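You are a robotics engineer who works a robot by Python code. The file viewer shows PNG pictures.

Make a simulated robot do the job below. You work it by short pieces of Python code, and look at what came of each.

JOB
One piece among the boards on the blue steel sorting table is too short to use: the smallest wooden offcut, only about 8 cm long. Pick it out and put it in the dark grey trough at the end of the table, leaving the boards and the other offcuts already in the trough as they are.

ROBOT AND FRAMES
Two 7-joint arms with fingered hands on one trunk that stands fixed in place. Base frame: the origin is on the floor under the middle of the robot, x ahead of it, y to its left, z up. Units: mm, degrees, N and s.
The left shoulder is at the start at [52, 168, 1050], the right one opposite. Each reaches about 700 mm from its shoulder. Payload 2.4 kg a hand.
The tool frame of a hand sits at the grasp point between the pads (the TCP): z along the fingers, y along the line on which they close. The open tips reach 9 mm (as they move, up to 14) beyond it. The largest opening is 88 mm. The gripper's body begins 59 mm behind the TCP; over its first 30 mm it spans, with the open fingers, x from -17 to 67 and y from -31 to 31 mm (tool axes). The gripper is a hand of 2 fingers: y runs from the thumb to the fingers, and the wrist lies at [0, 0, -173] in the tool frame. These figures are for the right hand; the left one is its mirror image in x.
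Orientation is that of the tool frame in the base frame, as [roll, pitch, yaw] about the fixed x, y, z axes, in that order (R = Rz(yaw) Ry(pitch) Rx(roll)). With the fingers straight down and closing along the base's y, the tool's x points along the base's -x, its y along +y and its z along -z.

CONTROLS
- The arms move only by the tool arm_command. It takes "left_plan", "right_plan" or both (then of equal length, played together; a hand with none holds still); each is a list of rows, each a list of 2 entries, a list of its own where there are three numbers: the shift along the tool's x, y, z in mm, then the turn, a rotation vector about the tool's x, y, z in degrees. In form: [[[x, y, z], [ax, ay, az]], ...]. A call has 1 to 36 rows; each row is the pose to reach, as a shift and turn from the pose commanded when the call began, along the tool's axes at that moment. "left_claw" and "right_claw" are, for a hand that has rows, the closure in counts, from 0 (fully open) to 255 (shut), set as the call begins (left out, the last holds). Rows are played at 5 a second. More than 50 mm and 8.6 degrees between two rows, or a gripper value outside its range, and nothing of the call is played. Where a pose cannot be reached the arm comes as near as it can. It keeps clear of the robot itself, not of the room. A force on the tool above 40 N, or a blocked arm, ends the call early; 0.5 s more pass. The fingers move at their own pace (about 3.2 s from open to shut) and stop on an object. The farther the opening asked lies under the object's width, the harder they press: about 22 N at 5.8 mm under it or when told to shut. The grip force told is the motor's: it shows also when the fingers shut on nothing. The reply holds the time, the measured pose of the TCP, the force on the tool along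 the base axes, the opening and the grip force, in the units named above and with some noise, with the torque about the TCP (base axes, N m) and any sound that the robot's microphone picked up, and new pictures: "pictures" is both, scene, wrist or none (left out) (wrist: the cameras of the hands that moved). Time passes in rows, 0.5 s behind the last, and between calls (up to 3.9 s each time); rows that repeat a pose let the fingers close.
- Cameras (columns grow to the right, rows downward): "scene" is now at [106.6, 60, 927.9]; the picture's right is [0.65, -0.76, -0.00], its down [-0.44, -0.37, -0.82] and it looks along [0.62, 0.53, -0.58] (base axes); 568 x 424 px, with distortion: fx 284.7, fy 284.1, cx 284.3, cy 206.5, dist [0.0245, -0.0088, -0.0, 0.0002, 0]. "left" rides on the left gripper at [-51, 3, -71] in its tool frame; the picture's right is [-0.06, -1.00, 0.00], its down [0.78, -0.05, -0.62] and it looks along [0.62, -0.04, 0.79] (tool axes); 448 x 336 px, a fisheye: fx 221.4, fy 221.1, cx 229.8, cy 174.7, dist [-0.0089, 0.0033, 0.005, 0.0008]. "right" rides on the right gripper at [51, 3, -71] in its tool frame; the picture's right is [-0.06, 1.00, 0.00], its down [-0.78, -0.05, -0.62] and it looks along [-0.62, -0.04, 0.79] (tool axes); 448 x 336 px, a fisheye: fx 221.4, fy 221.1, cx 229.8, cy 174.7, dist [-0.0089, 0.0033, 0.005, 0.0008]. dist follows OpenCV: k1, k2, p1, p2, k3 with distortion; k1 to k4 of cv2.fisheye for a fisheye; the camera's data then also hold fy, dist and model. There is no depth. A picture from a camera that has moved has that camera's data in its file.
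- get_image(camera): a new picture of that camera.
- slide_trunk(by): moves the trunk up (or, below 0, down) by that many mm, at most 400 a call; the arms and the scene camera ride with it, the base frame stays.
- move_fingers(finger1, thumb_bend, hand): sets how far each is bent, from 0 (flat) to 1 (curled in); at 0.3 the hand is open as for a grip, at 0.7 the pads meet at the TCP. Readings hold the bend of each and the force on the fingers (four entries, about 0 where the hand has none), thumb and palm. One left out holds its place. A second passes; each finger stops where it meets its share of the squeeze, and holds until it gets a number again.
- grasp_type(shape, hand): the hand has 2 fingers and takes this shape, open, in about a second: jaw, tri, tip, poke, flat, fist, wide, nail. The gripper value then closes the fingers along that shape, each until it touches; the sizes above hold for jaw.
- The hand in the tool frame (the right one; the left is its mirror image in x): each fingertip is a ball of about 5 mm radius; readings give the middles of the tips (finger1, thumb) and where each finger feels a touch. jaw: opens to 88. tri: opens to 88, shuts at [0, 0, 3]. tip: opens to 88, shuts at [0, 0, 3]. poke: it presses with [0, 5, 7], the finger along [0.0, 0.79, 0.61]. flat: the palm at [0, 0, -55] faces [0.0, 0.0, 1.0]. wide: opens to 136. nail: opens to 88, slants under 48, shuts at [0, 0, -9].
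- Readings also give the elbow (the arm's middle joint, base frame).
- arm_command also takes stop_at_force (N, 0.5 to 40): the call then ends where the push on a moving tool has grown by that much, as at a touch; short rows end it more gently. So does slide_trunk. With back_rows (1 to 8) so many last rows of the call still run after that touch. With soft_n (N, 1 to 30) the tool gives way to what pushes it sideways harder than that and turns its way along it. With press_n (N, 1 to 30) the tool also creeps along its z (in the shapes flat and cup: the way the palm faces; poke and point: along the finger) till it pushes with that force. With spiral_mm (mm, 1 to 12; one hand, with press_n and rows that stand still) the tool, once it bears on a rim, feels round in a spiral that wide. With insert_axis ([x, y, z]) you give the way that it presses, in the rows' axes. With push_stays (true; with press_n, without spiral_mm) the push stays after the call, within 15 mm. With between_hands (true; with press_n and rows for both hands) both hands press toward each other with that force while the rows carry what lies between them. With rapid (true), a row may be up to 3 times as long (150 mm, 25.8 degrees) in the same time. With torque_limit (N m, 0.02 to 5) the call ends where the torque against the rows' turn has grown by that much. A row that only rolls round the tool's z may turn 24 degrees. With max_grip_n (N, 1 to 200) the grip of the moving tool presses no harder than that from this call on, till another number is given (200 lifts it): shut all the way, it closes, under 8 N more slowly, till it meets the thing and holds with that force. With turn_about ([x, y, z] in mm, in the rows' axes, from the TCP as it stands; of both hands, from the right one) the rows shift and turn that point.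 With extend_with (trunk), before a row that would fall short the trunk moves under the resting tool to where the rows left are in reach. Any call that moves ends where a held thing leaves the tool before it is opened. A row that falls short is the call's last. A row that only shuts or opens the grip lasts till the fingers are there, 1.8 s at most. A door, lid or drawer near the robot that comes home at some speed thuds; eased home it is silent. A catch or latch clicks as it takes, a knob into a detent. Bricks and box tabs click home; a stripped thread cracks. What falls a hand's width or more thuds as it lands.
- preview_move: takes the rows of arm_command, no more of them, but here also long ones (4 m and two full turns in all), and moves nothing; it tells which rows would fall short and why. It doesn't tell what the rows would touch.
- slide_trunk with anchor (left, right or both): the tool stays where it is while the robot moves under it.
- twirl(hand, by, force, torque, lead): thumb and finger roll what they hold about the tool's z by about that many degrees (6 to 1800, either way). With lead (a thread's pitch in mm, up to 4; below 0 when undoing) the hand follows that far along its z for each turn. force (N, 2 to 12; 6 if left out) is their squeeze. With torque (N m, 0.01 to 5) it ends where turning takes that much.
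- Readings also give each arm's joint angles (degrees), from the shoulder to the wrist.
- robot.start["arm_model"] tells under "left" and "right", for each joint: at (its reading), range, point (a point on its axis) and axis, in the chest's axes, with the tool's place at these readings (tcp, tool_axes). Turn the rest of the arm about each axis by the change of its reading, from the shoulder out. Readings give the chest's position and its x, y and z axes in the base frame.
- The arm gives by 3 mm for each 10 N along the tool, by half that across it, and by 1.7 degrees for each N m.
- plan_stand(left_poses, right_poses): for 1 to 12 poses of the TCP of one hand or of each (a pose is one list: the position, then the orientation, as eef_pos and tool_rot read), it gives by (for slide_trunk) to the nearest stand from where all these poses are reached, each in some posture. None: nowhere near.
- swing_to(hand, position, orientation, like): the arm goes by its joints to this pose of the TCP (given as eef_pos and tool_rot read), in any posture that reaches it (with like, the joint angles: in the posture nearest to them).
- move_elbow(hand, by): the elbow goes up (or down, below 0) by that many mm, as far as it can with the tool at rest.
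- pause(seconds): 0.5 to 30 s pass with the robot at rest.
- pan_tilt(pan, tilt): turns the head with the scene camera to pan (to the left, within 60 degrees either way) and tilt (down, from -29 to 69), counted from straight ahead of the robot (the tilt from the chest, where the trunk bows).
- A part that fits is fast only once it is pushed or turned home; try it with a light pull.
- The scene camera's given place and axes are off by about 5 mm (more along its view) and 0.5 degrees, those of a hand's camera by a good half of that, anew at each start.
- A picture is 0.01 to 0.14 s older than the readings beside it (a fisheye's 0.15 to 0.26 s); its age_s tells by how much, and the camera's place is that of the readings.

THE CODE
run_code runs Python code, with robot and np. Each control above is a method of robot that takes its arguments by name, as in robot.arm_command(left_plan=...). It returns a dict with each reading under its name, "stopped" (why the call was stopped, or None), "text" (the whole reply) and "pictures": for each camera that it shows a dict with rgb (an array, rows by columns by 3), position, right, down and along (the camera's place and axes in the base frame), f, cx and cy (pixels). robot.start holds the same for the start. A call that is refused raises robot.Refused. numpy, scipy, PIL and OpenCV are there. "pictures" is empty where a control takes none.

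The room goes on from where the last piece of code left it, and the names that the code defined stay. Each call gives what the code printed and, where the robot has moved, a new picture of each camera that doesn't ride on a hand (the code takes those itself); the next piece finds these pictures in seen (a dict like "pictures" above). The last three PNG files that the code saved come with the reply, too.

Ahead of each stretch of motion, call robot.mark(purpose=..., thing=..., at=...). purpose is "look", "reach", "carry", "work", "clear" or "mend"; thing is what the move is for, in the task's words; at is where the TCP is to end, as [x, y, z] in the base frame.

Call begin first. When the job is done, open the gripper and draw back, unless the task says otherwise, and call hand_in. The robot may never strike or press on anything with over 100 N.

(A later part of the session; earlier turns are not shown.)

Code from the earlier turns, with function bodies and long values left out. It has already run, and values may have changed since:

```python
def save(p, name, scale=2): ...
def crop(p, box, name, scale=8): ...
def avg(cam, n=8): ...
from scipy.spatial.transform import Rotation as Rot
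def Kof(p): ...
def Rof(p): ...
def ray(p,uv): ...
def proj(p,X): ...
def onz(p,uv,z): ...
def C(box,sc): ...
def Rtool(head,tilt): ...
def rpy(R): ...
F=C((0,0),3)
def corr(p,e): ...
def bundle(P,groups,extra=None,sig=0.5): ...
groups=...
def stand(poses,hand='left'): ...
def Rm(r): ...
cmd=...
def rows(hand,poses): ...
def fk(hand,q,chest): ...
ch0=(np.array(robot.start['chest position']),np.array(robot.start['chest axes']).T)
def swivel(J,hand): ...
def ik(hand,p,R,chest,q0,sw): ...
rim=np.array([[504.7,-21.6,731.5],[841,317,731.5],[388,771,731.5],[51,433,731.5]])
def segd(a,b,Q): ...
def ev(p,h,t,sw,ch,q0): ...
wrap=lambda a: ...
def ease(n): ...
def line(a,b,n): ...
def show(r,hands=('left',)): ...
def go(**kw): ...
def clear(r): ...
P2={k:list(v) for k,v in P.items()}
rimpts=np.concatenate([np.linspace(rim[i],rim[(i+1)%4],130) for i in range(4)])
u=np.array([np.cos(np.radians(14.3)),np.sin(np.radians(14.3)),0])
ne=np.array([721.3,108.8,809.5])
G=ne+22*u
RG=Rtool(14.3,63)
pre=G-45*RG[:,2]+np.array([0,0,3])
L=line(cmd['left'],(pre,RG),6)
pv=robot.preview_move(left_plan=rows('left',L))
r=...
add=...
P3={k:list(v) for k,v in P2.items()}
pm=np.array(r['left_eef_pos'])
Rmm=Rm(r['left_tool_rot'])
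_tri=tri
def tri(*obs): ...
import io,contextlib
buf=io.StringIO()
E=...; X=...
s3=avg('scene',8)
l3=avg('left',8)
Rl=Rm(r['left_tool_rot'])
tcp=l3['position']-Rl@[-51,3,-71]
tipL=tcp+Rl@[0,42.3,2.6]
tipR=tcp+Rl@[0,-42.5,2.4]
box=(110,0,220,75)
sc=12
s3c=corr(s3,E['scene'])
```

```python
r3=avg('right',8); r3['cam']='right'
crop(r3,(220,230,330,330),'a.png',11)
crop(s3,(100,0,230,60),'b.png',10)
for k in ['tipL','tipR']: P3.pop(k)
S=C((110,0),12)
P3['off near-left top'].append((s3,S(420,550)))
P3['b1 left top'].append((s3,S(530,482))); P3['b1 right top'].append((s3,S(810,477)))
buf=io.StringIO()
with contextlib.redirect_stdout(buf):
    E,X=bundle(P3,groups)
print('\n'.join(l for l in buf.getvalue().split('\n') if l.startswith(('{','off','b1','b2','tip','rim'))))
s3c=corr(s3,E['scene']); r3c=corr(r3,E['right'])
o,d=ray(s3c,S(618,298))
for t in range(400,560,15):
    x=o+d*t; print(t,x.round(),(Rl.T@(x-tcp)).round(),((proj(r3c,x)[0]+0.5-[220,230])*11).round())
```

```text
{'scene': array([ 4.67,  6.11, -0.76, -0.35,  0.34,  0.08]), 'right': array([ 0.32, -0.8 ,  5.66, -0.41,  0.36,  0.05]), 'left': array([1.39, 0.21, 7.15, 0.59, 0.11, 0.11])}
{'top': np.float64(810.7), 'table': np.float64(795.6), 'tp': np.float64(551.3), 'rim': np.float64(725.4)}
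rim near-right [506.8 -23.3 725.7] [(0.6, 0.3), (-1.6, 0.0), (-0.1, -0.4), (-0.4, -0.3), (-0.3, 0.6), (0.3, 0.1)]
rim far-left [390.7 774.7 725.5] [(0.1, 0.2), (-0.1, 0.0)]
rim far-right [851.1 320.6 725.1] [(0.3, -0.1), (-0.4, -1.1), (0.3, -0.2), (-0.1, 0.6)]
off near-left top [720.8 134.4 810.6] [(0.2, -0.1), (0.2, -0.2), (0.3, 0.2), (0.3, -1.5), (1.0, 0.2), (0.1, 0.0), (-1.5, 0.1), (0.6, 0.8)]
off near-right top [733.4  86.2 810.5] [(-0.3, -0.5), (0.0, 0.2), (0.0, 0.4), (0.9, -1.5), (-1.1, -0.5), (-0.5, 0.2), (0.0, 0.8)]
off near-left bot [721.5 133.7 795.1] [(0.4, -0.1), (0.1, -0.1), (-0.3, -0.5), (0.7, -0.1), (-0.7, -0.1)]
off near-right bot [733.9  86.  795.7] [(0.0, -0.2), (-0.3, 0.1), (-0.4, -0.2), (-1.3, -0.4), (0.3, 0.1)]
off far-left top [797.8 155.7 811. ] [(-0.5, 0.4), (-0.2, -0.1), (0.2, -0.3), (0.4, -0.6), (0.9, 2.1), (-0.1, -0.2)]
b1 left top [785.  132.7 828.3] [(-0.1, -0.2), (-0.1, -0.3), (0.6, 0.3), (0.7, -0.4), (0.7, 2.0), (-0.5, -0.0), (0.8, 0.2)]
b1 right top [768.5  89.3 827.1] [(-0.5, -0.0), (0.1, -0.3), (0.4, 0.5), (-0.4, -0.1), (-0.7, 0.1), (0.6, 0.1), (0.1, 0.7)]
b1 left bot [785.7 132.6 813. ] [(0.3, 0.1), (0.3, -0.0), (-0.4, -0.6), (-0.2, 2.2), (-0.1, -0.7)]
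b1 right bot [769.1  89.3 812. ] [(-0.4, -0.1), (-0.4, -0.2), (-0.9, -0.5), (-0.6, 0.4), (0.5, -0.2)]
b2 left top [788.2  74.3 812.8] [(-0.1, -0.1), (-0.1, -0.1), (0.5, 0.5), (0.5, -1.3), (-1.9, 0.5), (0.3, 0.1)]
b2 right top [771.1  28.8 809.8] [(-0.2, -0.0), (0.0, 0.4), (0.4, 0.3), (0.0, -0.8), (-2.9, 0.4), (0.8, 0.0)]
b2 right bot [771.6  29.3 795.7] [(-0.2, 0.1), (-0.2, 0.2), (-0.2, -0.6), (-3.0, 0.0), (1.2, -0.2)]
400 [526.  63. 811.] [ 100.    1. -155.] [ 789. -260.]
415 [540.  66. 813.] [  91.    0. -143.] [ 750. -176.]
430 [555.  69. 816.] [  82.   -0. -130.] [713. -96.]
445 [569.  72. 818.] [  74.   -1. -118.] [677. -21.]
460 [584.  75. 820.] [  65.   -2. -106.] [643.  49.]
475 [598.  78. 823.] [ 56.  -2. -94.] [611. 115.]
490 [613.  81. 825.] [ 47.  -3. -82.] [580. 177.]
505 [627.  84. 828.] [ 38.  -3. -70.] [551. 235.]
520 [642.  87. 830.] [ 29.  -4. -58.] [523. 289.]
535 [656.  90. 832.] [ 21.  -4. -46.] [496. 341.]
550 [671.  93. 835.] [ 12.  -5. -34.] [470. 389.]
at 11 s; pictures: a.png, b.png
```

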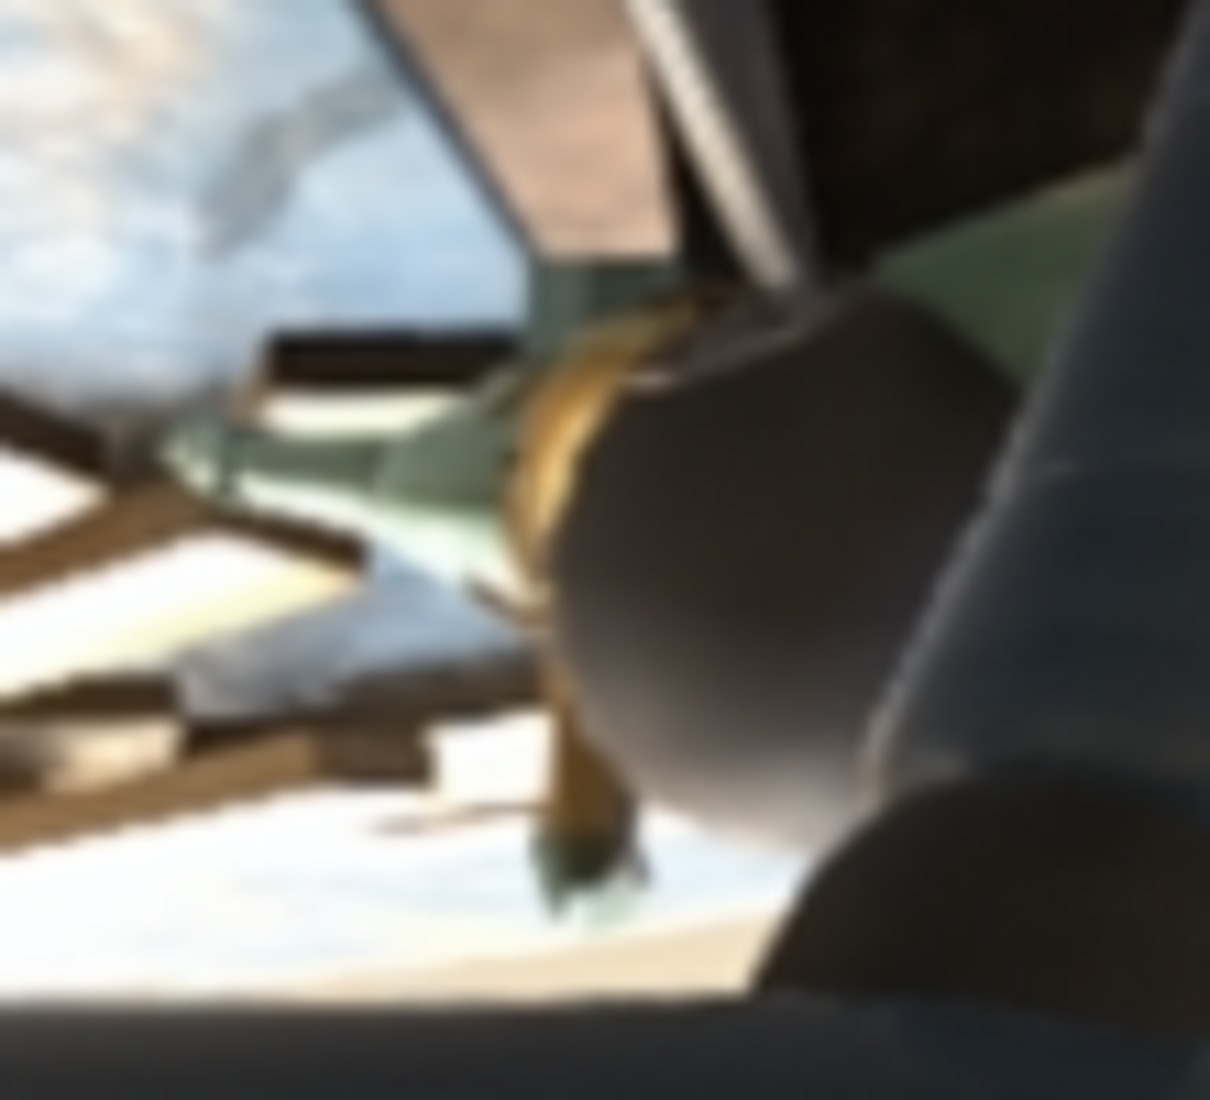

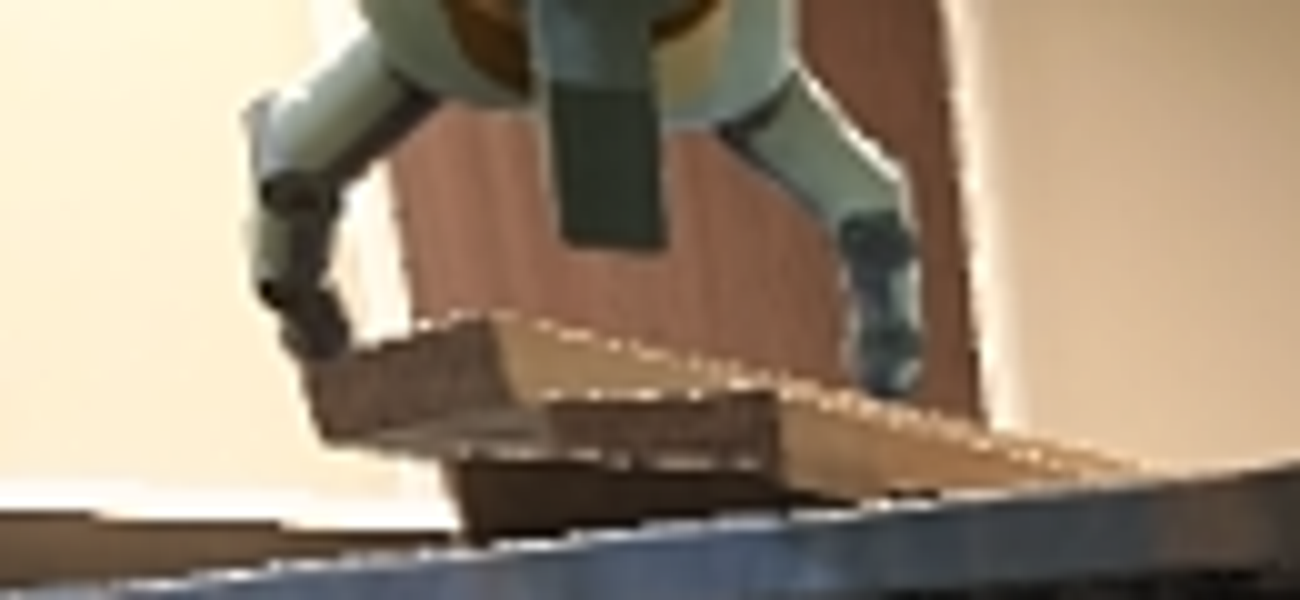

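```python
u=np.array([np.cos(np.radians(14.8)),np.sin(np.radians(14.8)),0]); n=np.array([-u[1],u[0],0])
G=pre+41.7*u-1.8*n+np.array([0,0,-22.5]); RG=Rtool(14.9,63)
L=line(cmd['left'],(G,RG),5)
pv=robot.preview_move(left_plan=rows('left',L)); print(pv['text'],G)
if 'every row' in pv['text']:
    robot.mark(purpose="reach", thing="smallest wooden offcut", at=[float(v) for v in G])
    r=go(left=L,left_claw=55,stop_at_force=4); show(r); clear(r)
    l4=avg('left',4); l4['cam']='left'; s4=avg('scene',4)
    save(l4,'l4.png',3); crop(s4,(110,0,220,75),'a.png',12)
```

```text
every row is in reach
left fingertips at the last pose, as now bent (base frame): [[735.0, 154.0, 809.0], [757.0, 72.0, 808.0]] [744.54171352 113.24228636 810.42957249]
stopped None clock 13.6 chest [79.0, -1.5, 852.5] [0.9543, 0.0001, -0.2988]
{'eef_pos': [743.4, 113.4, 809.1], 'tool_rot': [179.8, 63.1, -165.7], 'force': [0.5, 0.4, 0.2], 'wrist_torque': [0.0, -0.01, 0.0], 'finger_gap': 68.1, 'finger_force': 0.1, 'shape': 'jaw', 'bend': [0.39, 0.39], 'finger forces': [0.0, 0.1, 0.0, 0.0, 0.0, 0.0], 'fingertips': [[-0.4, 38.8, 3.1], [0.6, -39.5, 2.7]], 'joint angles': [108.5, 8.5, -79.3, 40.4, 32.1, -56.7, 148.6], 'elbow': [361.6, 181.1, 860.2]}
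["left joints allow a turn about the tool's z of: [330.0, -30.0]", 'trunk travel left (down, up): [-81.0, 769.0]', 'head pan, tilt: [-8.0, 22.0]']
swivel -10 elbow [361.6, 181.1, 860.2] upper/fore/hand to rim [127. 137. 111.] S [ 94. 165. 848.]
at 14 s; pictures: scene, l4.png, a.png
```

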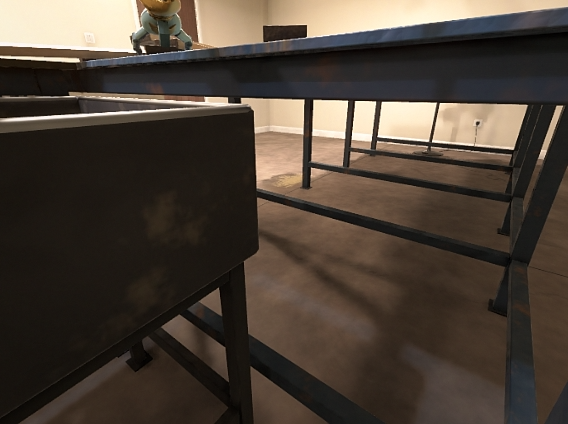

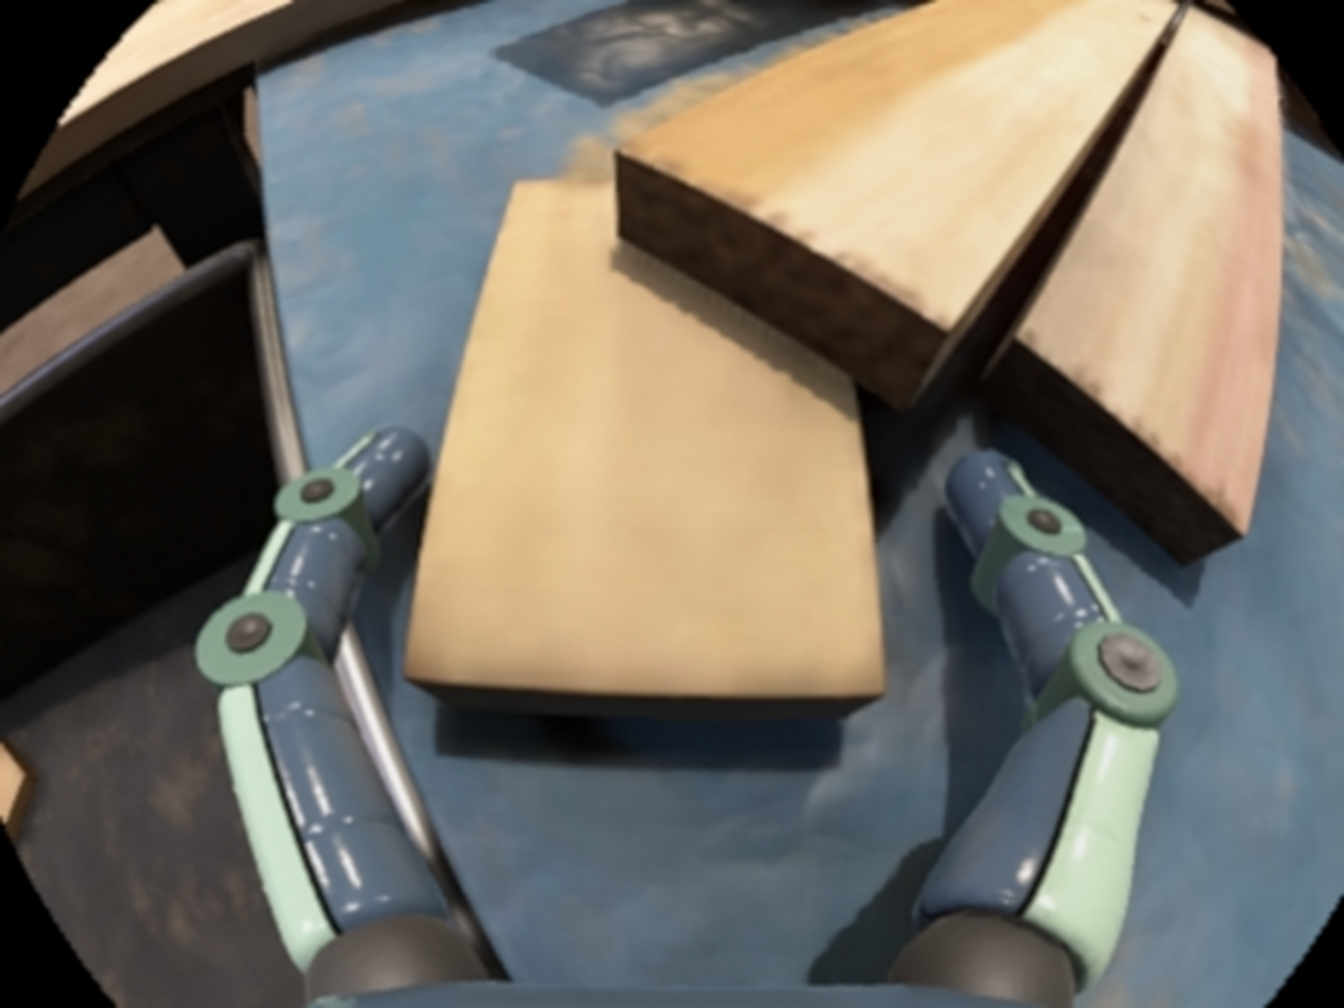

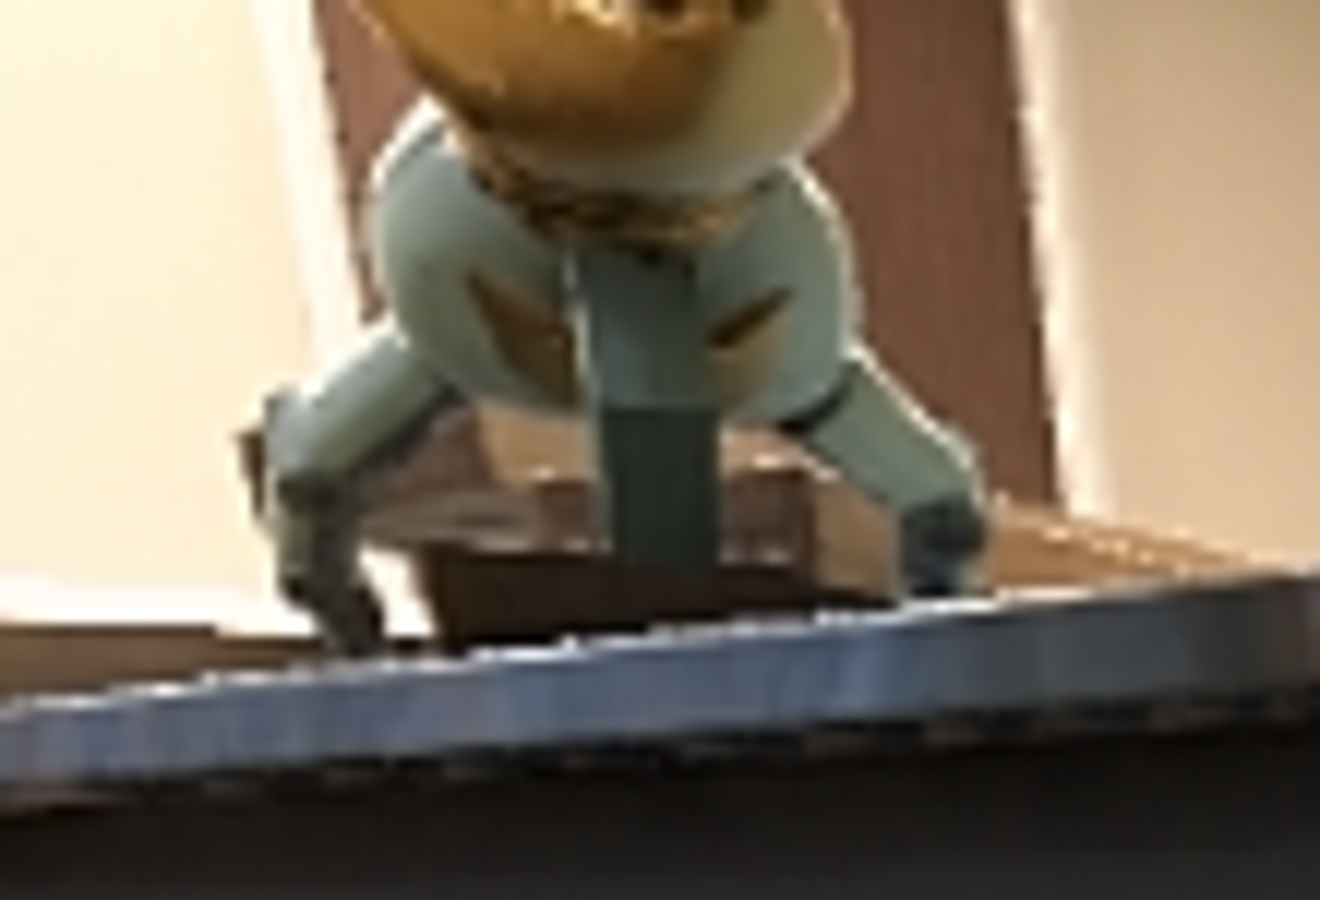

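```python
G2=G+3.5*n
robot.mark(purpose="reach", thing="smallest wooden offcut", at=[float(v) for v in G2])
r=go(left=[(G2,RG)]*5,left_claw=150); show(r)
l5=avg('left',4); save(l5,'l5.png',3)
```

```text
stopped None clock 15.0 chest [79.1, -1.5, 852.4] [0.9543, 0.0001, -0.2989]
{'eef_pos': [742.4, 116.4, 809.7], 'tool_rot': [179.8, 63.1, -165.7], 'force': [-0.3, -0.3, -1.0], 'mean force': [0.01, 0.08, 0.16], 'wrist_torque': [-0.01, -0.01, 0.05], 'finger_gap': 42.4, 'finger_force': 22.1, 'shape': 'jaw', 'bend': [0.52, 0.5], 'finger forces': [22.8, 0.0, 0.0, 0.0, 22.7, 0.1], 'fingertips': [[-0.1, 26.1, 2.8], [0.1, -29.1, 2.6]], 'touch': [[-0.2, 23.8, 3.2], [-0.2, -25.5, 3.1]], 'joint angles': [108.4, 9.5, -79.1, 41.9, 32.0, -57.1, 148.8], 'elbow': [366.1, 186.8, 860.1]}
["left joints allow a turn about the tool's z of: [330.0, -30.0]", 'trunk travel left (down, up): [-81.0, 769.0]', 'head pan, tilt: [-8.0, 22.0]']
at 15 s; pictures: scene, l5.png
```

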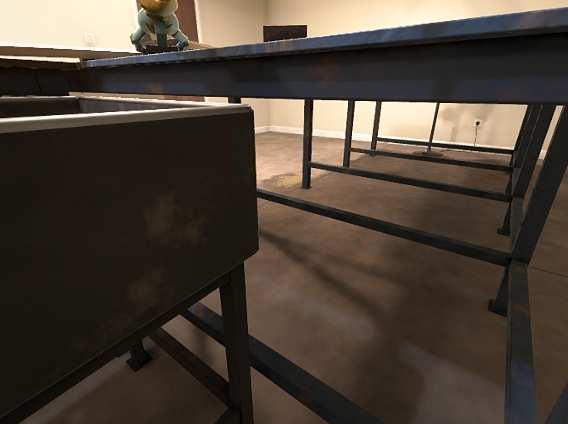

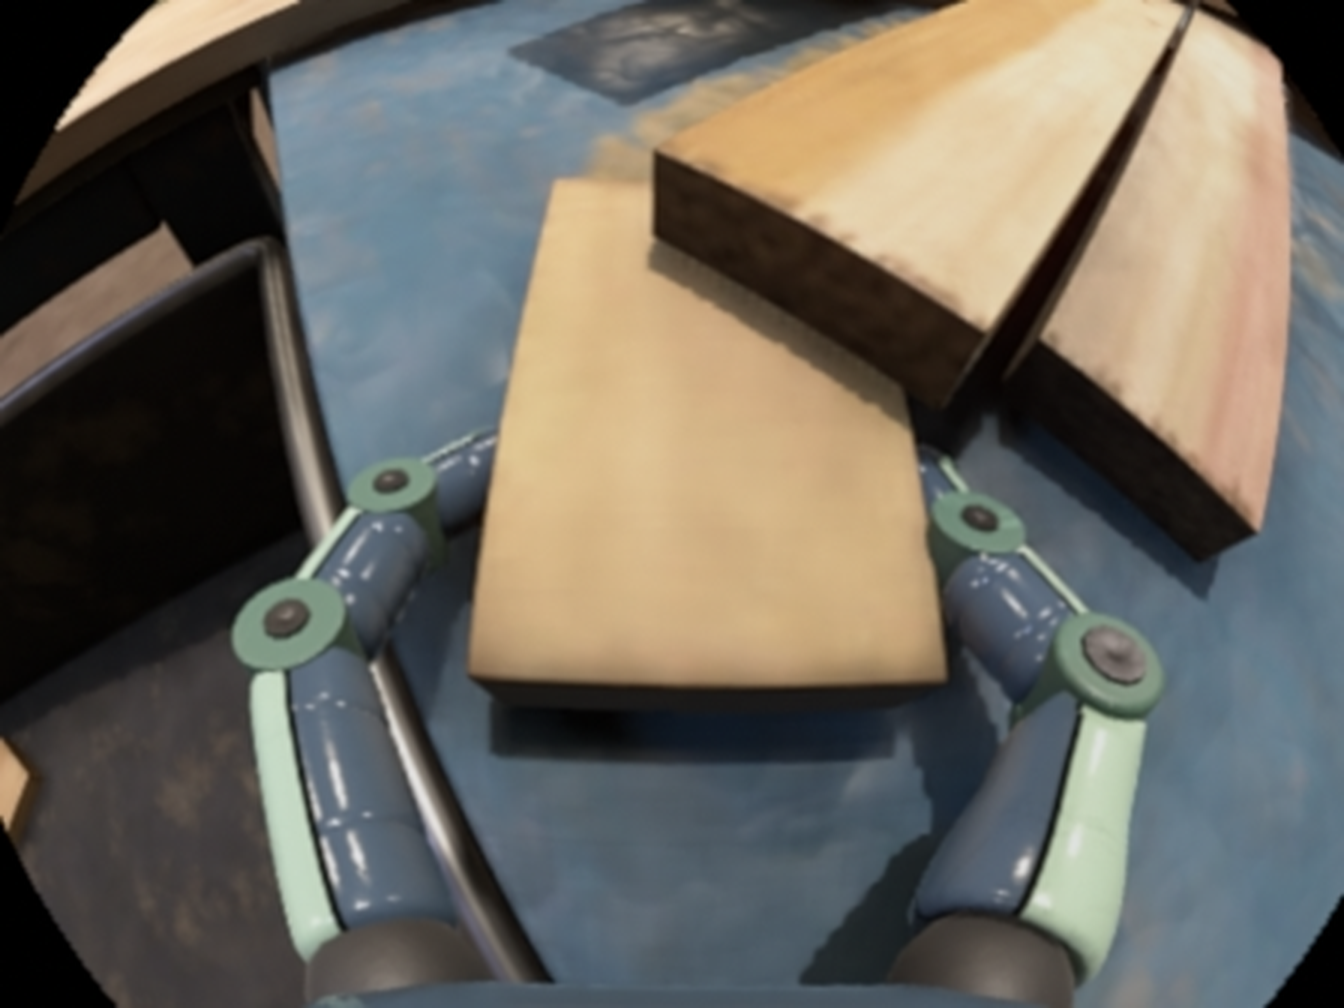

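```python
d=np.array([np.cos(np.radians(158)),np.sin(np.radians(158)),0])
T=G2+44*d
robot.mark(purpose="work", thing="smallest wooden offcut", at=[float(v) for v in T])
r=go(left=line(cmd['left'],(T,RG),6)); show(r); clear(r)
l6=avg('left',4); save(l6,'l6.png',3)
r6=avg('right',4); save(r6,'r6.png',3)
```

```text
stopped None clock 17.3 chest [79.0, -1.3, 852.0] [0.9542, 0.0001, -0.2991]
{'eef_pos': [702.0, 132.6, 808.2], 'tool_rot': [179.8, 63.1, -165.6], 'force': [-0.2, -0.3, 1.2], 'wrist_torque': [0.02, -0.03, -0.01], 'finger_gap': 42.4, 'finger_force': 21.7, 'shape': 'jaw', 'bend': [0.52, 0.5], 'finger forces': [22.4, 0.0, 0.0, 0.0, 22.3, 0.0], 'fingertips': [[-0.1, 26.1, 2.8], [0.1, -29.1, 2.6]], 'touch': [[-0.3, 23.9, 2.3], [-0.9, -26.2, 3.5]], 'joint angles': [108.0, 22.8, -81.5, 67.5, 31.2, -67.2, 157.0], 'elbow': [355.3, 248.2, 854.9]}
["left joints allow a turn about the tool's z of: [350.0, -70.0]", 'trunk travel left (down, up): [-81.0, 769.0]', 'head pan, tilt: [-8.0, 22.0]']
swivel -7 elbow [355.3, 248.2, 854.9] upper/fore/hand to rim [123. 150.  88.] S [ 94. 165. 848.]
at 17 s; pictures: scene, l6.png, r6.png
```

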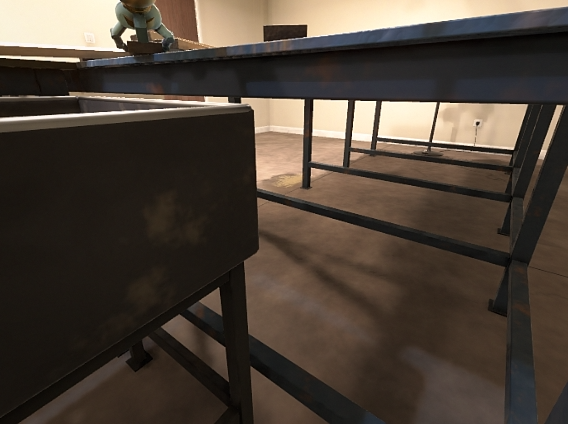

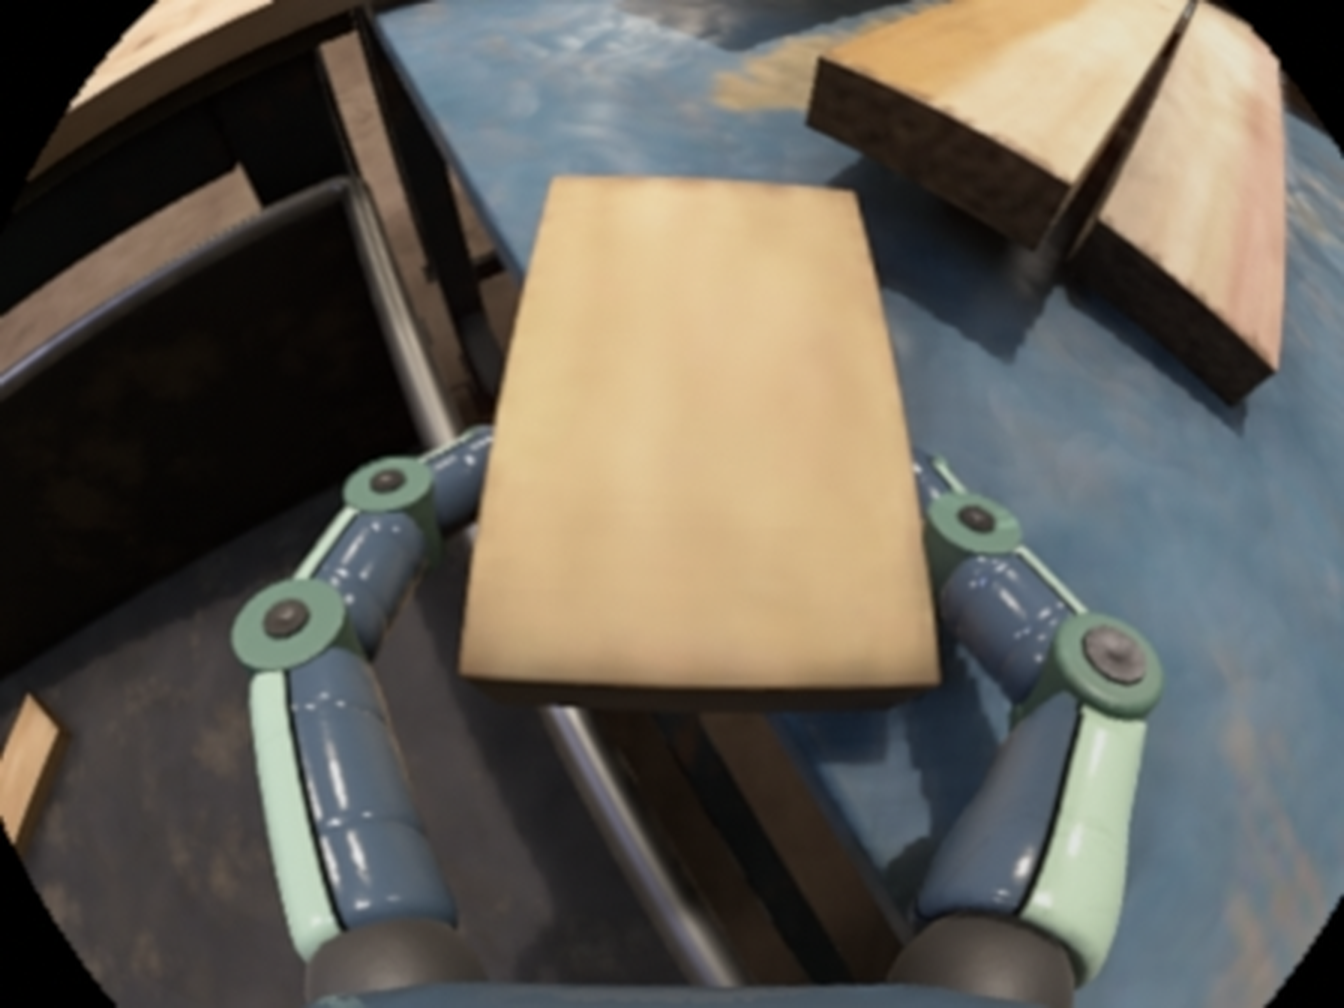

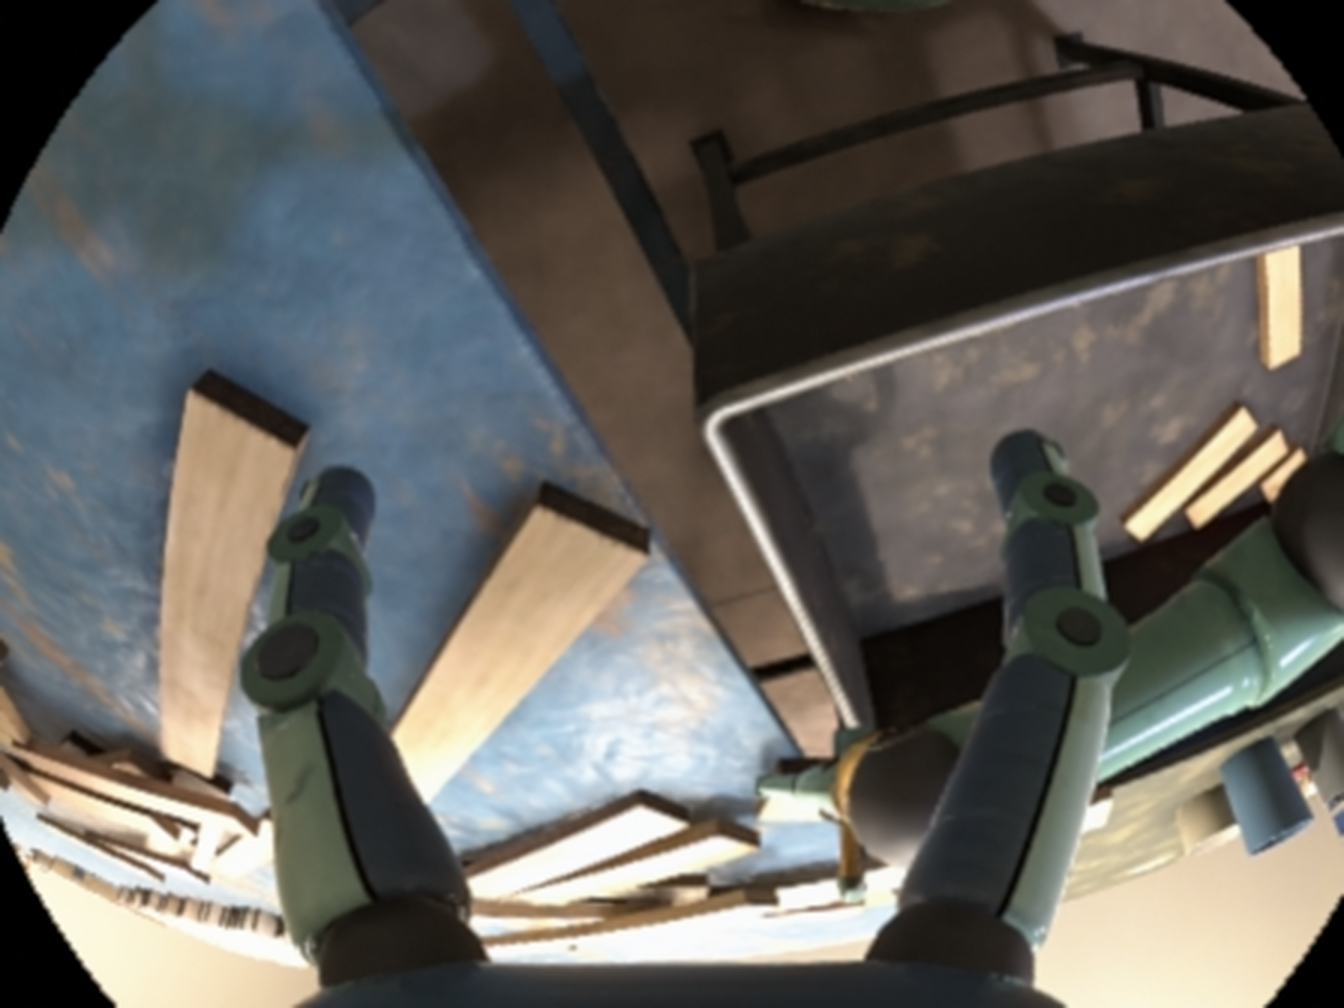

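```python
from scipy.interpolate import CubicSpline
def simrows(q,poses,ch):
    q=np.array(q,float); out=[]
    for p,R in poses:
        for it in range(12):
            P_,R_,J=fk('left',q,ch)
            e=np.r_[(np.array(p)-P_)/1000,Rot.from_matrix(R@R_.T).as_rotvec()]
            Jm=np.zeros((6,7))
            for i in range(7):
                dq=q.copy(); dq[i]+=0.01; P2_,R2_,_=fk('left',dq,ch)
                Jm[:,i]=np.r_[(P2_-P_)/1000,Rot.from_matrix(R2_@np.linalg.inv(R_)).as_rotvec()]/0.01
            q+=np.linalg.pinv(Jm)@e*(0.4 if it<8 else 1)
        out.append(q.copy())
    return out
def rep(qs,ch):
    for q in qs:
        p,R,J=fk('left',q,ch); print(p.round(),q.round(),'sw',round(swivel(J,'left')),J[3].round(),np.round([segd(J[1],J[3],rimpts),segd(J[3],J[5],rimpts),segd(J[5],p,rimpts)]))
ch1=(np.array(r['chest position']),np.array(r['chest axes']).T)
qs=simrows(robot.start['left_joint angles'],line(([360,328,1000],Rtool(0,0)),([600,120,1100],Rtool(14,63)),11),ch0); rep(qs[-1:],ch0); print('obs [106.2, 27.3, -75.6, 84.4, 37.1, -84.4, 155.6]')
def spline(way,n):
    W=np.array(way,float); s=np.r_[0,np.cumsum(np.linalg.norm(np.diff(W[:,:3],axis=0),axis=1))]; cs=CubicSpline(s/s[-1],W,bc_type='natural')
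    return [(v[:3],Rtool(v[3],v[4])) for v in cs(ease(n))]
rim[:,2]=727
rimpts=np.concatenate([np.linspace(rim[i],rim[(i+1)%4],130) for i in range(4)])
for end in [(540,320,0,35),(560,320,15,25),(520,350,30,20)]:
    L=spline([[*T,14.9,63],[655,175,825,14,59],[end[0]+20,end[1]-25,770,end[2]+3,end[3]+10],[end[0],end[1],660,end[2],end[3]],[end[0],end[1],555,end[2],end[3]]],12)
    print(end); rep(simrows(r['left_joint angles'],L,ch1)[1::2],ch1)
```

```text
[ 600.  120. 1100.] [106.  27. -76.  82.  37. -83. 154.] sw -9 [ 300.  266. 1095.] [349. 370. 372.]
obs [106.2, 27.3, -75.6, 84.4, 37.1, -84.4, 155.6]
(540, 320, 0, 35)
[663. 167. 823.] [109.  34. -80.  81.  37. -73. 155.] sw -8 [334. 293. 861.] [128. 168.  99.]
[609. 228. 820.] [109.  51. -77.  97.  48. -73. 147.] sw -9 [284. 360. 859.] [127. 174. 138.]
[562. 293. 773.] [104.  68. -77. 103.  62. -65. 132.] sw -8 [222. 405. 848.] [121. 158. 187.]
[542. 318. 689.] [ 97.  71. -81. 100.  67. -58. 124.] sw -2 [206. 412. 831.] [110. 141. 214.]
[539. 321. 608.] [ 88.  68. -85.  95.  62. -48. 126.] sw 5 [213. 407. 809.] [ 96. 126. 199.]
[540. 320. 555.] [ 82.  65. -88.  89.  56. -40. 130.] sw 8 [221. 398. 789.] [ 82. 114. 198.]
(560, 320, 15, 25)
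[664. 166. 823.] [109.  34. -80.  82.  37. -72. 155.] sw -8 [334. 293. 860.] [128. 167.  98.]
[616. 229. 818.] [110.  47. -77.  91.  49. -79. 149.] sw -10 [299. 344. 864.] [130. 177. 133.]
[580. 296. 769.] [107.  56. -76.  89.  63. -81. 140.] sw -10 [267. 375. 853.] [124. 169. 176.]
[562. 319. 685.] [ 98.  60. -79.  87.  68. -74. 134.] sw -6 [253. 385. 828.] [109. 149. 201.]
[559. 321. 607.] [ 90.  58. -82.  83.  65. -64. 134.] sw -1 [254. 380. 802.] [ 92. 130. 222.]
[560. 320. 555.] [ 84.  55. -84.  78.  61. -56. 136.] sw 2 [259. 371. 781.] [ 78. 117. 218.]
(520, 350, 30, 20)
[660. 170. 824.] [109.  35. -79.  83.  37. -73. 155.] sw -8 [331. 297. 861.] [128. 169. 100.]
[601. 238. 824.] [111.  48. -77.  94.  49. -84. 153.] sw -10 [295. 347. 867.] [132. 180. 150.]
[548. 313. 785.] [109.  59. -75.  94.  62. -92. 153.] sw -11 [258. 382. 860.] [127. 172. 213.]
[523. 347. 699.] [ 99.  65. -77.  92.  68. -84. 148.] sw -6 [233. 398. 835.] [113. 150. 206.]
[519. 351. 612.] [ 90.  64. -81.  88.  67. -72. 146.] sw 0 [231. 397. 809.] [ 96. 131. 224.]
[520. 350. 555.] [ 84.  61. -84.  83.  63. -63. 149.] sw 4 [238. 388. 789.] [ 82. 118. 216.]
at 17 s; pictures: none, as the robot has not moved
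```

```python
for end in [(540,320,0,45),(540,320,-10,45),(540,320,0,50),(540,320,-15,52),(560,320,-10,62),(530,340,-30,62)]:
    L=spline([[*T,14.9,63],[655,175,825,13,60],[end[0]+20,end[1]-25,770,end[2]+3,end[3]+3],[end[0],end[1],660,end[2],end[3]],[end[0],end[1],550,end[2],end[3]]],12)
    print(end); rep(simrows(r['left_joint angles'],L,ch1)[5::2],ch1)
```

```text
(540, 320, 0, 45)
[561. 294. 771.] [104.  69. -77. 105.  59. -62. 134.] sw -7 [216. 408. 846.] [120. 155. 188.]
[542. 318. 685.] [ 94.  75. -82. 105.  56. -48. 132.] sw 1 [190. 419. 829.] [108. 135. 196.]
[539. 321. 604.] [ 84.  72. -87. 100.  45. -37. 140.] sw 8 [197. 413. 805.] [ 92. 119. 180.]
[540. 320. 550.] [ 77.  67. -87.  93.  35. -31. 148.] sw 11 [208. 403. 782.] [ 76. 106. 188.]
(540, 320, -10, 45)
[561. 294. 771.] [103.  71. -77. 102.  69. -56. 119.] sw -7 [207. 412. 846.] [120. 153. 188.]
[542. 318. 685.] [ 93.  76. -82. 101.  70. -42. 113.] sw 1 [184. 421. 830.] [109. 134. 211.]
[539. 321. 604.] [ 84.  73. -87.  96.  60. -30. 119.] sw 9 [193. 415. 808.] [ 94. 119. 196.]
[540. 320. 550.] [ 77.  68. -88.  89.  52. -22. 124.] sw 12 [205. 406. 786.] [ 78. 107. 203.]
(540, 320, 0, 50)
[561. 294. 771.] [102.  71. -78. 108.  54. -58. 139.] sw -6 [207. 412. 843.] [118. 151. 188.]
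[542. 318. 685.] [ 92.  76. -83. 107.  49. -43. 139.] sw 3 [182. 422. 827.] [107. 131. 185.]
[539. 321. 604.] [ 82.  73. -87. 101.  34. -33. 150.] sw 9 [191. 415. 803.] [ 91. 115. 173.]
[540. 320. 550.] [ 73.  68. -86.  94.  22. -28. 159.] sw 11 [202. 405. 778.] [ 73. 101. 185.]
(540, 320, -15, 52)
[561. 294. 771.] [101.  75. -78. 104.  70. -44. 115.] sw -5 [191. 419. 843.] [118. 147. 188.]
[542. 318. 685.] [ 92.  79. -84. 102.  73. -30. 105.] sw 4 [171. 425. 829.] [108. 130. 208.]
[539. 321. 604.] [ 82.  75. -88.  95.  62. -18. 113.] sw 11 [184. 418. 807.] [ 93. 116. 199.]
[540. 320. 550.] [ 73.  69. -86.  88.  52. -11. 120.] sw 14 [196. 408. 781.] [ 74. 101. 210.]
(560, 320, -10, 62)
[579. 297. 767.] [ 98.  74. -80. 104.  49. -34. 133.] sw -2 [193. 418. 836.] [113. 141. 176.]
[562. 319. 682.] [ 87.  77. -84. 101.  42. -20. 136.] sw 6 [178. 422. 820.] [102. 124. 196.]
[559. 321. 603.] [ 69.  71. -76.  93.  19. -14. 153.] sw 8 [187. 412. 783.] [ 75.  99. 197.]
[560. 320. 550.] [ 55.  64. -64.  84.   6.  -9. 158.] sw 4 [190. 397. 742.] [ 44.  74. 215.]
(530, 340, -30, 62)
[554. 309. 779.] [ 98.  80. -78.  99. 102. -29.  75.] sw -3 [167. 427. 841.] [116. 138. 204.]
[532. 338. 691.] [ 82.  82. -78.  91. 137. -25.  32.] sw 7 [155. 429. 826.] [105. 122. 207.]
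[529. 341. 606.] [ 66.  76. -73.  84. 155. -20.   8.] sw 12 [168. 421. 793.] [ 81. 100. 236.]
[530. 340. 550.] [ 54.  68. -64.  74. 163. -23.  -7.] sw 10 [179. 406. 755.] [ 53.  77. 252.]
at 17 s; pictures: none, as the robot has not moved
```

```python
L=spline([[*T,14.9,63],[655,175,825,13,60],[560,295,770,3,45],[540,320,680,0,42],[540,320,625,0,42]],12)
pv=robot.preview_move(left_plan=rows('left',L)); print(pv['text'])
if 'every row' in pv['text']:
    robot.mark(purpose="carry", thing="smallest wooden offcut", at=[540,320,555])
    r=go(left=L); show(r); clear(r)
    l7=avg('left',4); l7['cam']='left'; save(l7,'l7.png',3)
    r7=avg('right',4); r7['cam']='right'; save(r7,'r7.png',3)
```

```text
every row is in reach
left fingertips at the last pose, as now bent (base frame): [[541.0, 347.0, 623.0], [541.0, 292.0, 623.0]]
stopped None clock 20.7 chest [77.9, 0.7, 851.9] [0.9542, -0.0003, -0.299]
{'eef_pos': [539.6, 322.9, 624.2], 'tool_rot': [179.8, 41.7, 179.5], 'force': [-0.2, -0.2, -0.3], 'wrist_torque': [-0.03, -0.02, 0.01], 'finger_gap': 42.4, 'finger_force': 22.3, 'shape': 'jaw', 'bend': [0.52, 0.5], 'finger forces': [22.4, 0.0, 0.0, 0.0, 22.3, 0.1], 'fingertips': [[-0.1, 26.1, 2.8], [0.1, -29.1, 2.6]], 'touch': [[-0.2, 24.2, 4.4], [0.1, -26.1, 2.4]], 'joint angles': [87.6, 72.4, -84.9, 100.9, 53.2, -43.1, 133.5], 'elbow': [197.9, 418.9, 813.4]}
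["left joints allow a turn about the tool's z of: [330.0, -40.0]", 'trunk travel left (down, up): [-81.0, 769.0]', 'head pan, tilt: [-8.0, 22.0]']
swivel 5 elbow [197.9, 418.9, 813.4] upper/fore/hand to rim [ 98. 125. 186.] S [ 93. 167. 847.]
at 21 s; pictures: scene, l7.png, r7.png
```

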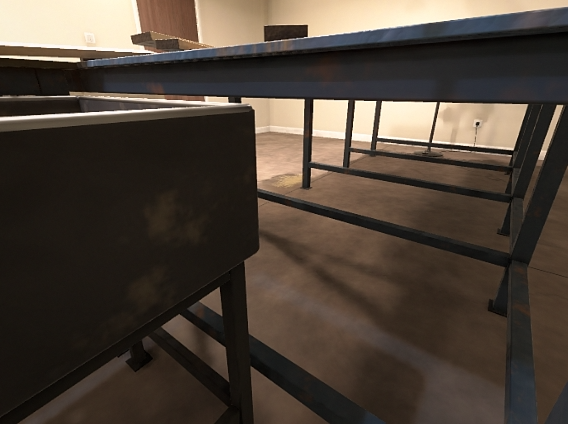

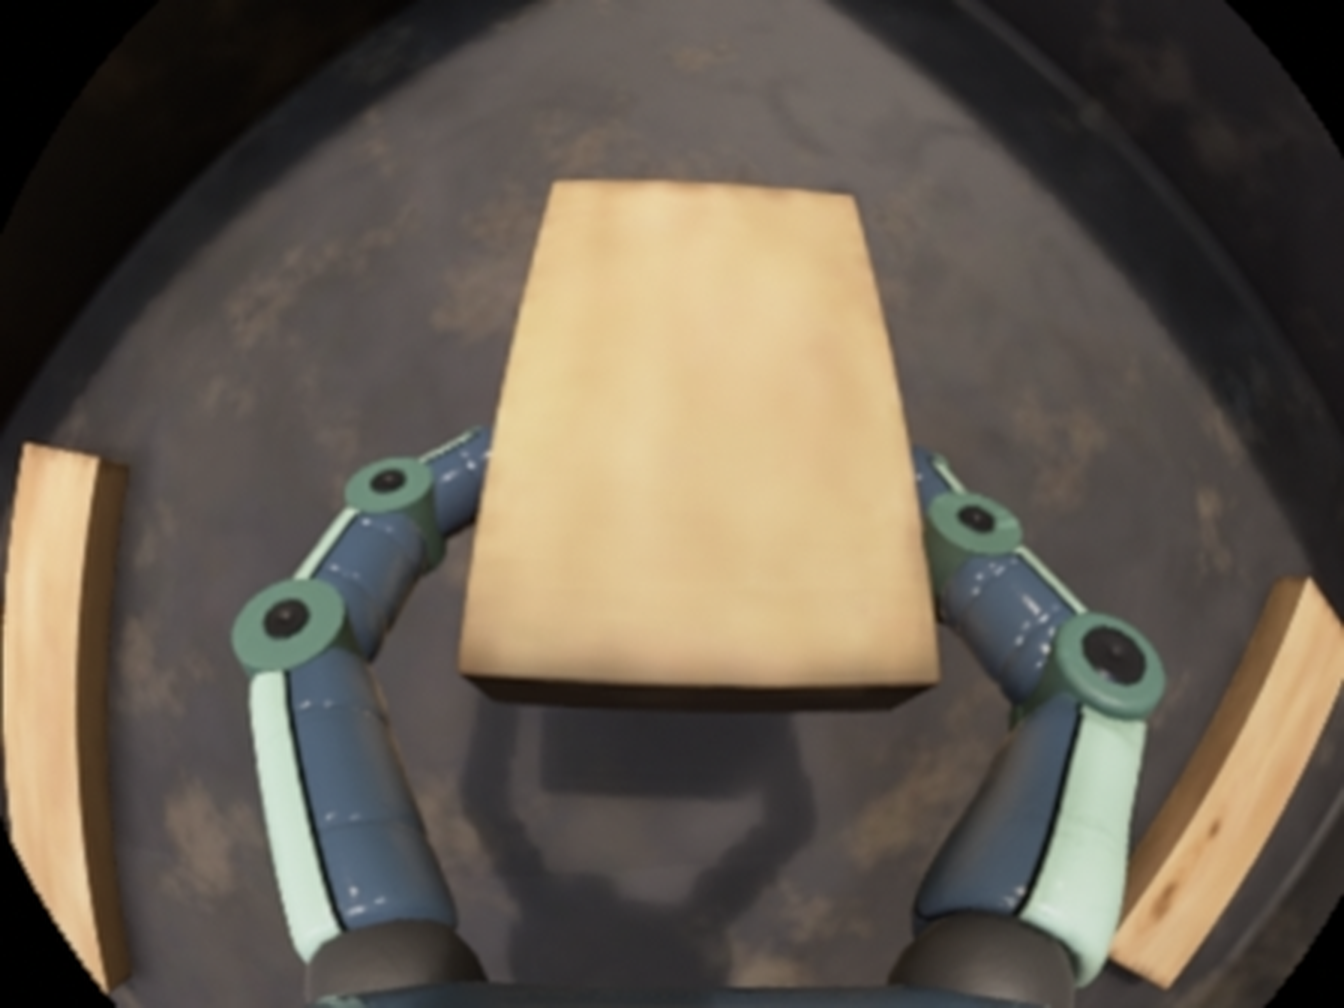

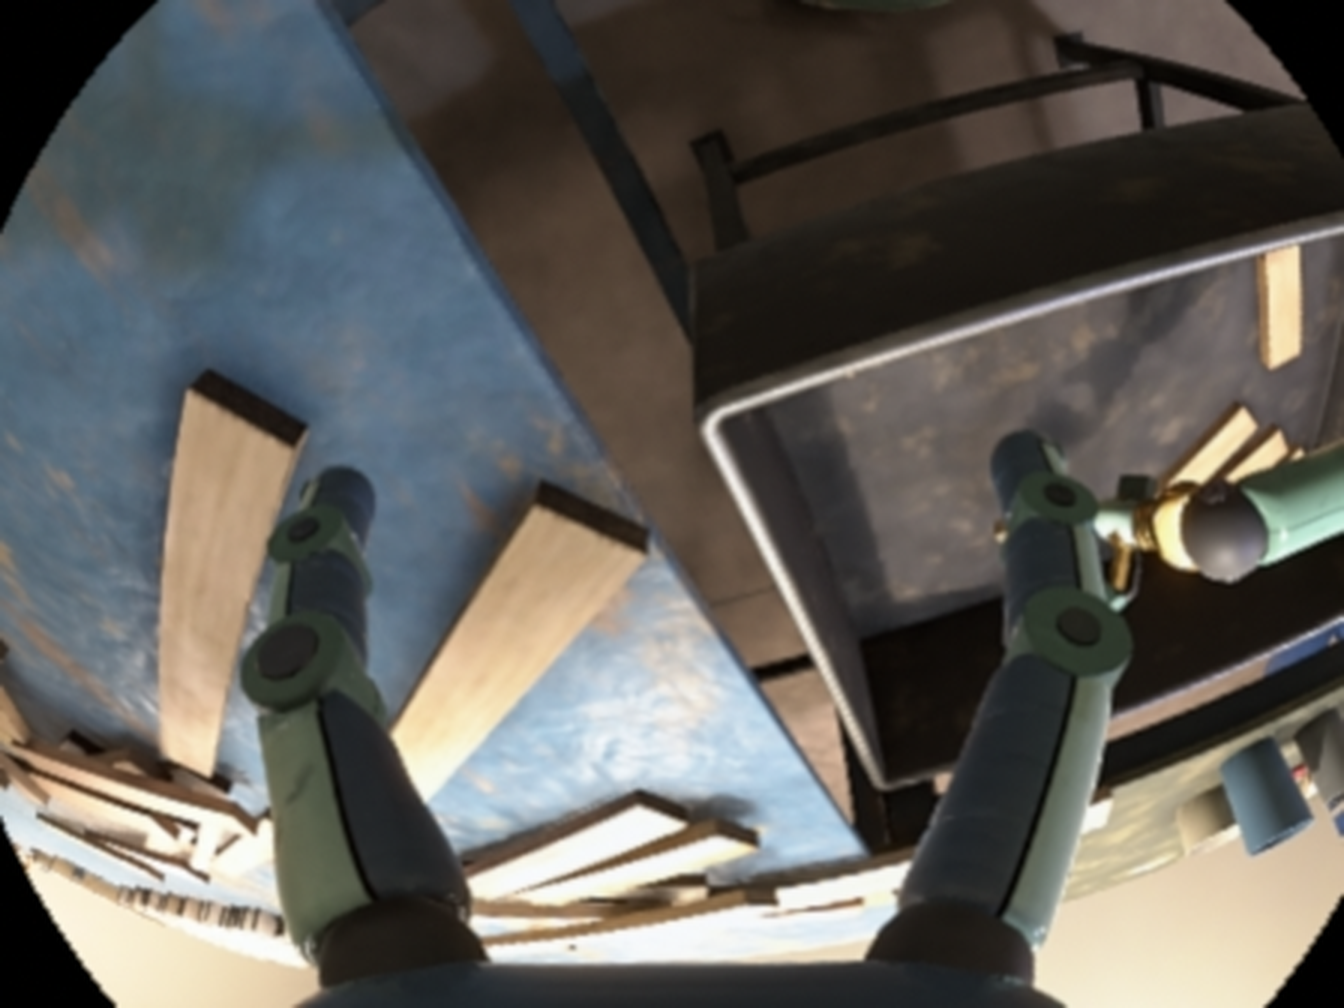

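```python
l7c=corr(l7,E['left']); zs=[]
for k,q in {'p3 c':(98,456),'p3 d':(25,442),'p5 a':(1112,958),'p5 d':(1309,577),'p5 b':(1170,988)}.items():
    x,e=_tri(*[(corr(p,E[p['cam']]),uv) for p,uv in P3[k]],(l7c,F(*q))); print(k,x,e[-1]); zs.append(x[2])
zf=float(np.median(zs)-15.5); print('floor',zf)
Pp=np.array([540,320,zf+12])
L=line(cmd['left'],(Pp,Rtool(-5,49)),8)
rep(simrows(r['left_joint angles'],L,ch1)[-1:],ch1)
pv=robot.preview_move(left_plan=rows('left',L)); print(pv['text'])
if 'every row' in pv['text'] and 530<zf<548:
    robot.mark(purpose="carry", thing="smallest wooden offcut", at=[float(v) for v in Pp])
    r=go(left=L,stop_at_force=5); show(r); clear(r)
    l8=avg('left',4); save(l8,'l8.png',3)
```

```text
p3 c [557.5 501.2 552.2] [ 1.1 -1.8]
p3 d [562.8 546.7 553.2] [ 0.3 -1.8]
p5 a [420.6 191.8 560.4] [-1.7 -2.5]
p5 d [535.1 112.7 559.2] [-0.1 -2.4]
p5 b [396.  156.  559.2] [-0.4 -1. ]
floor 543.7
[540. 320. 556.] [ 74.  69. -85.  93.  33. -24. 146.] sw 11 [199. 407. 782.] [ 75. 102. 191.]
every row is in reach
left fingertips at the last pose, as now bent (base frame): [[544.0, 347.0, 554.0], [539.0, 292.0, 554.0]]
stopped None clock 24.0 chest [77.7, 0.7, 851.9] [0.9543, -0.0002, -0.2989]
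{'eef_pos': [541.3, 321.0, 556.3], 'tool_rot': [179.5, 48.9, 174.4], 'force': [0.0, 0.7, 1.2], 'wrist_torque': [0.02, -0.04, 0.02], 'finger_gap': 42.4, 'finger_force': 22.1, 'shape': 'jaw', 'bend': [0.52, 0.5], 'finger forces': [22.5, 0.1, 0.0, 0.0, 22.3, 0.1], 'fingertips': [[-0.1, 26.1, 2.8], [0.1, -29.1, 2.6]], 'touch': [[0.1, 24.8, 3.0], [0.6, -25.6, 3.6]], 'joint angles': [73.1, 69.1, -83.4, 93.9, 32.9, -24.9, 144.4], 'elbow': [196.6, 410.7, 781.4]}
["left joints allow a turn about the tool's z of: [360.0, -220.0]", 'trunk travel left (down, up): [-81.0, 769.0]', 'head pan, tilt: [-8.0, 22.0]']
swivel 10 elbow [196.6, 410.7, 781.4] upper/fore/hand to rim [ 75. 102. 188.] S [ 93. 167. 847.]
at 24 s; pictures: scene, l8.png
```

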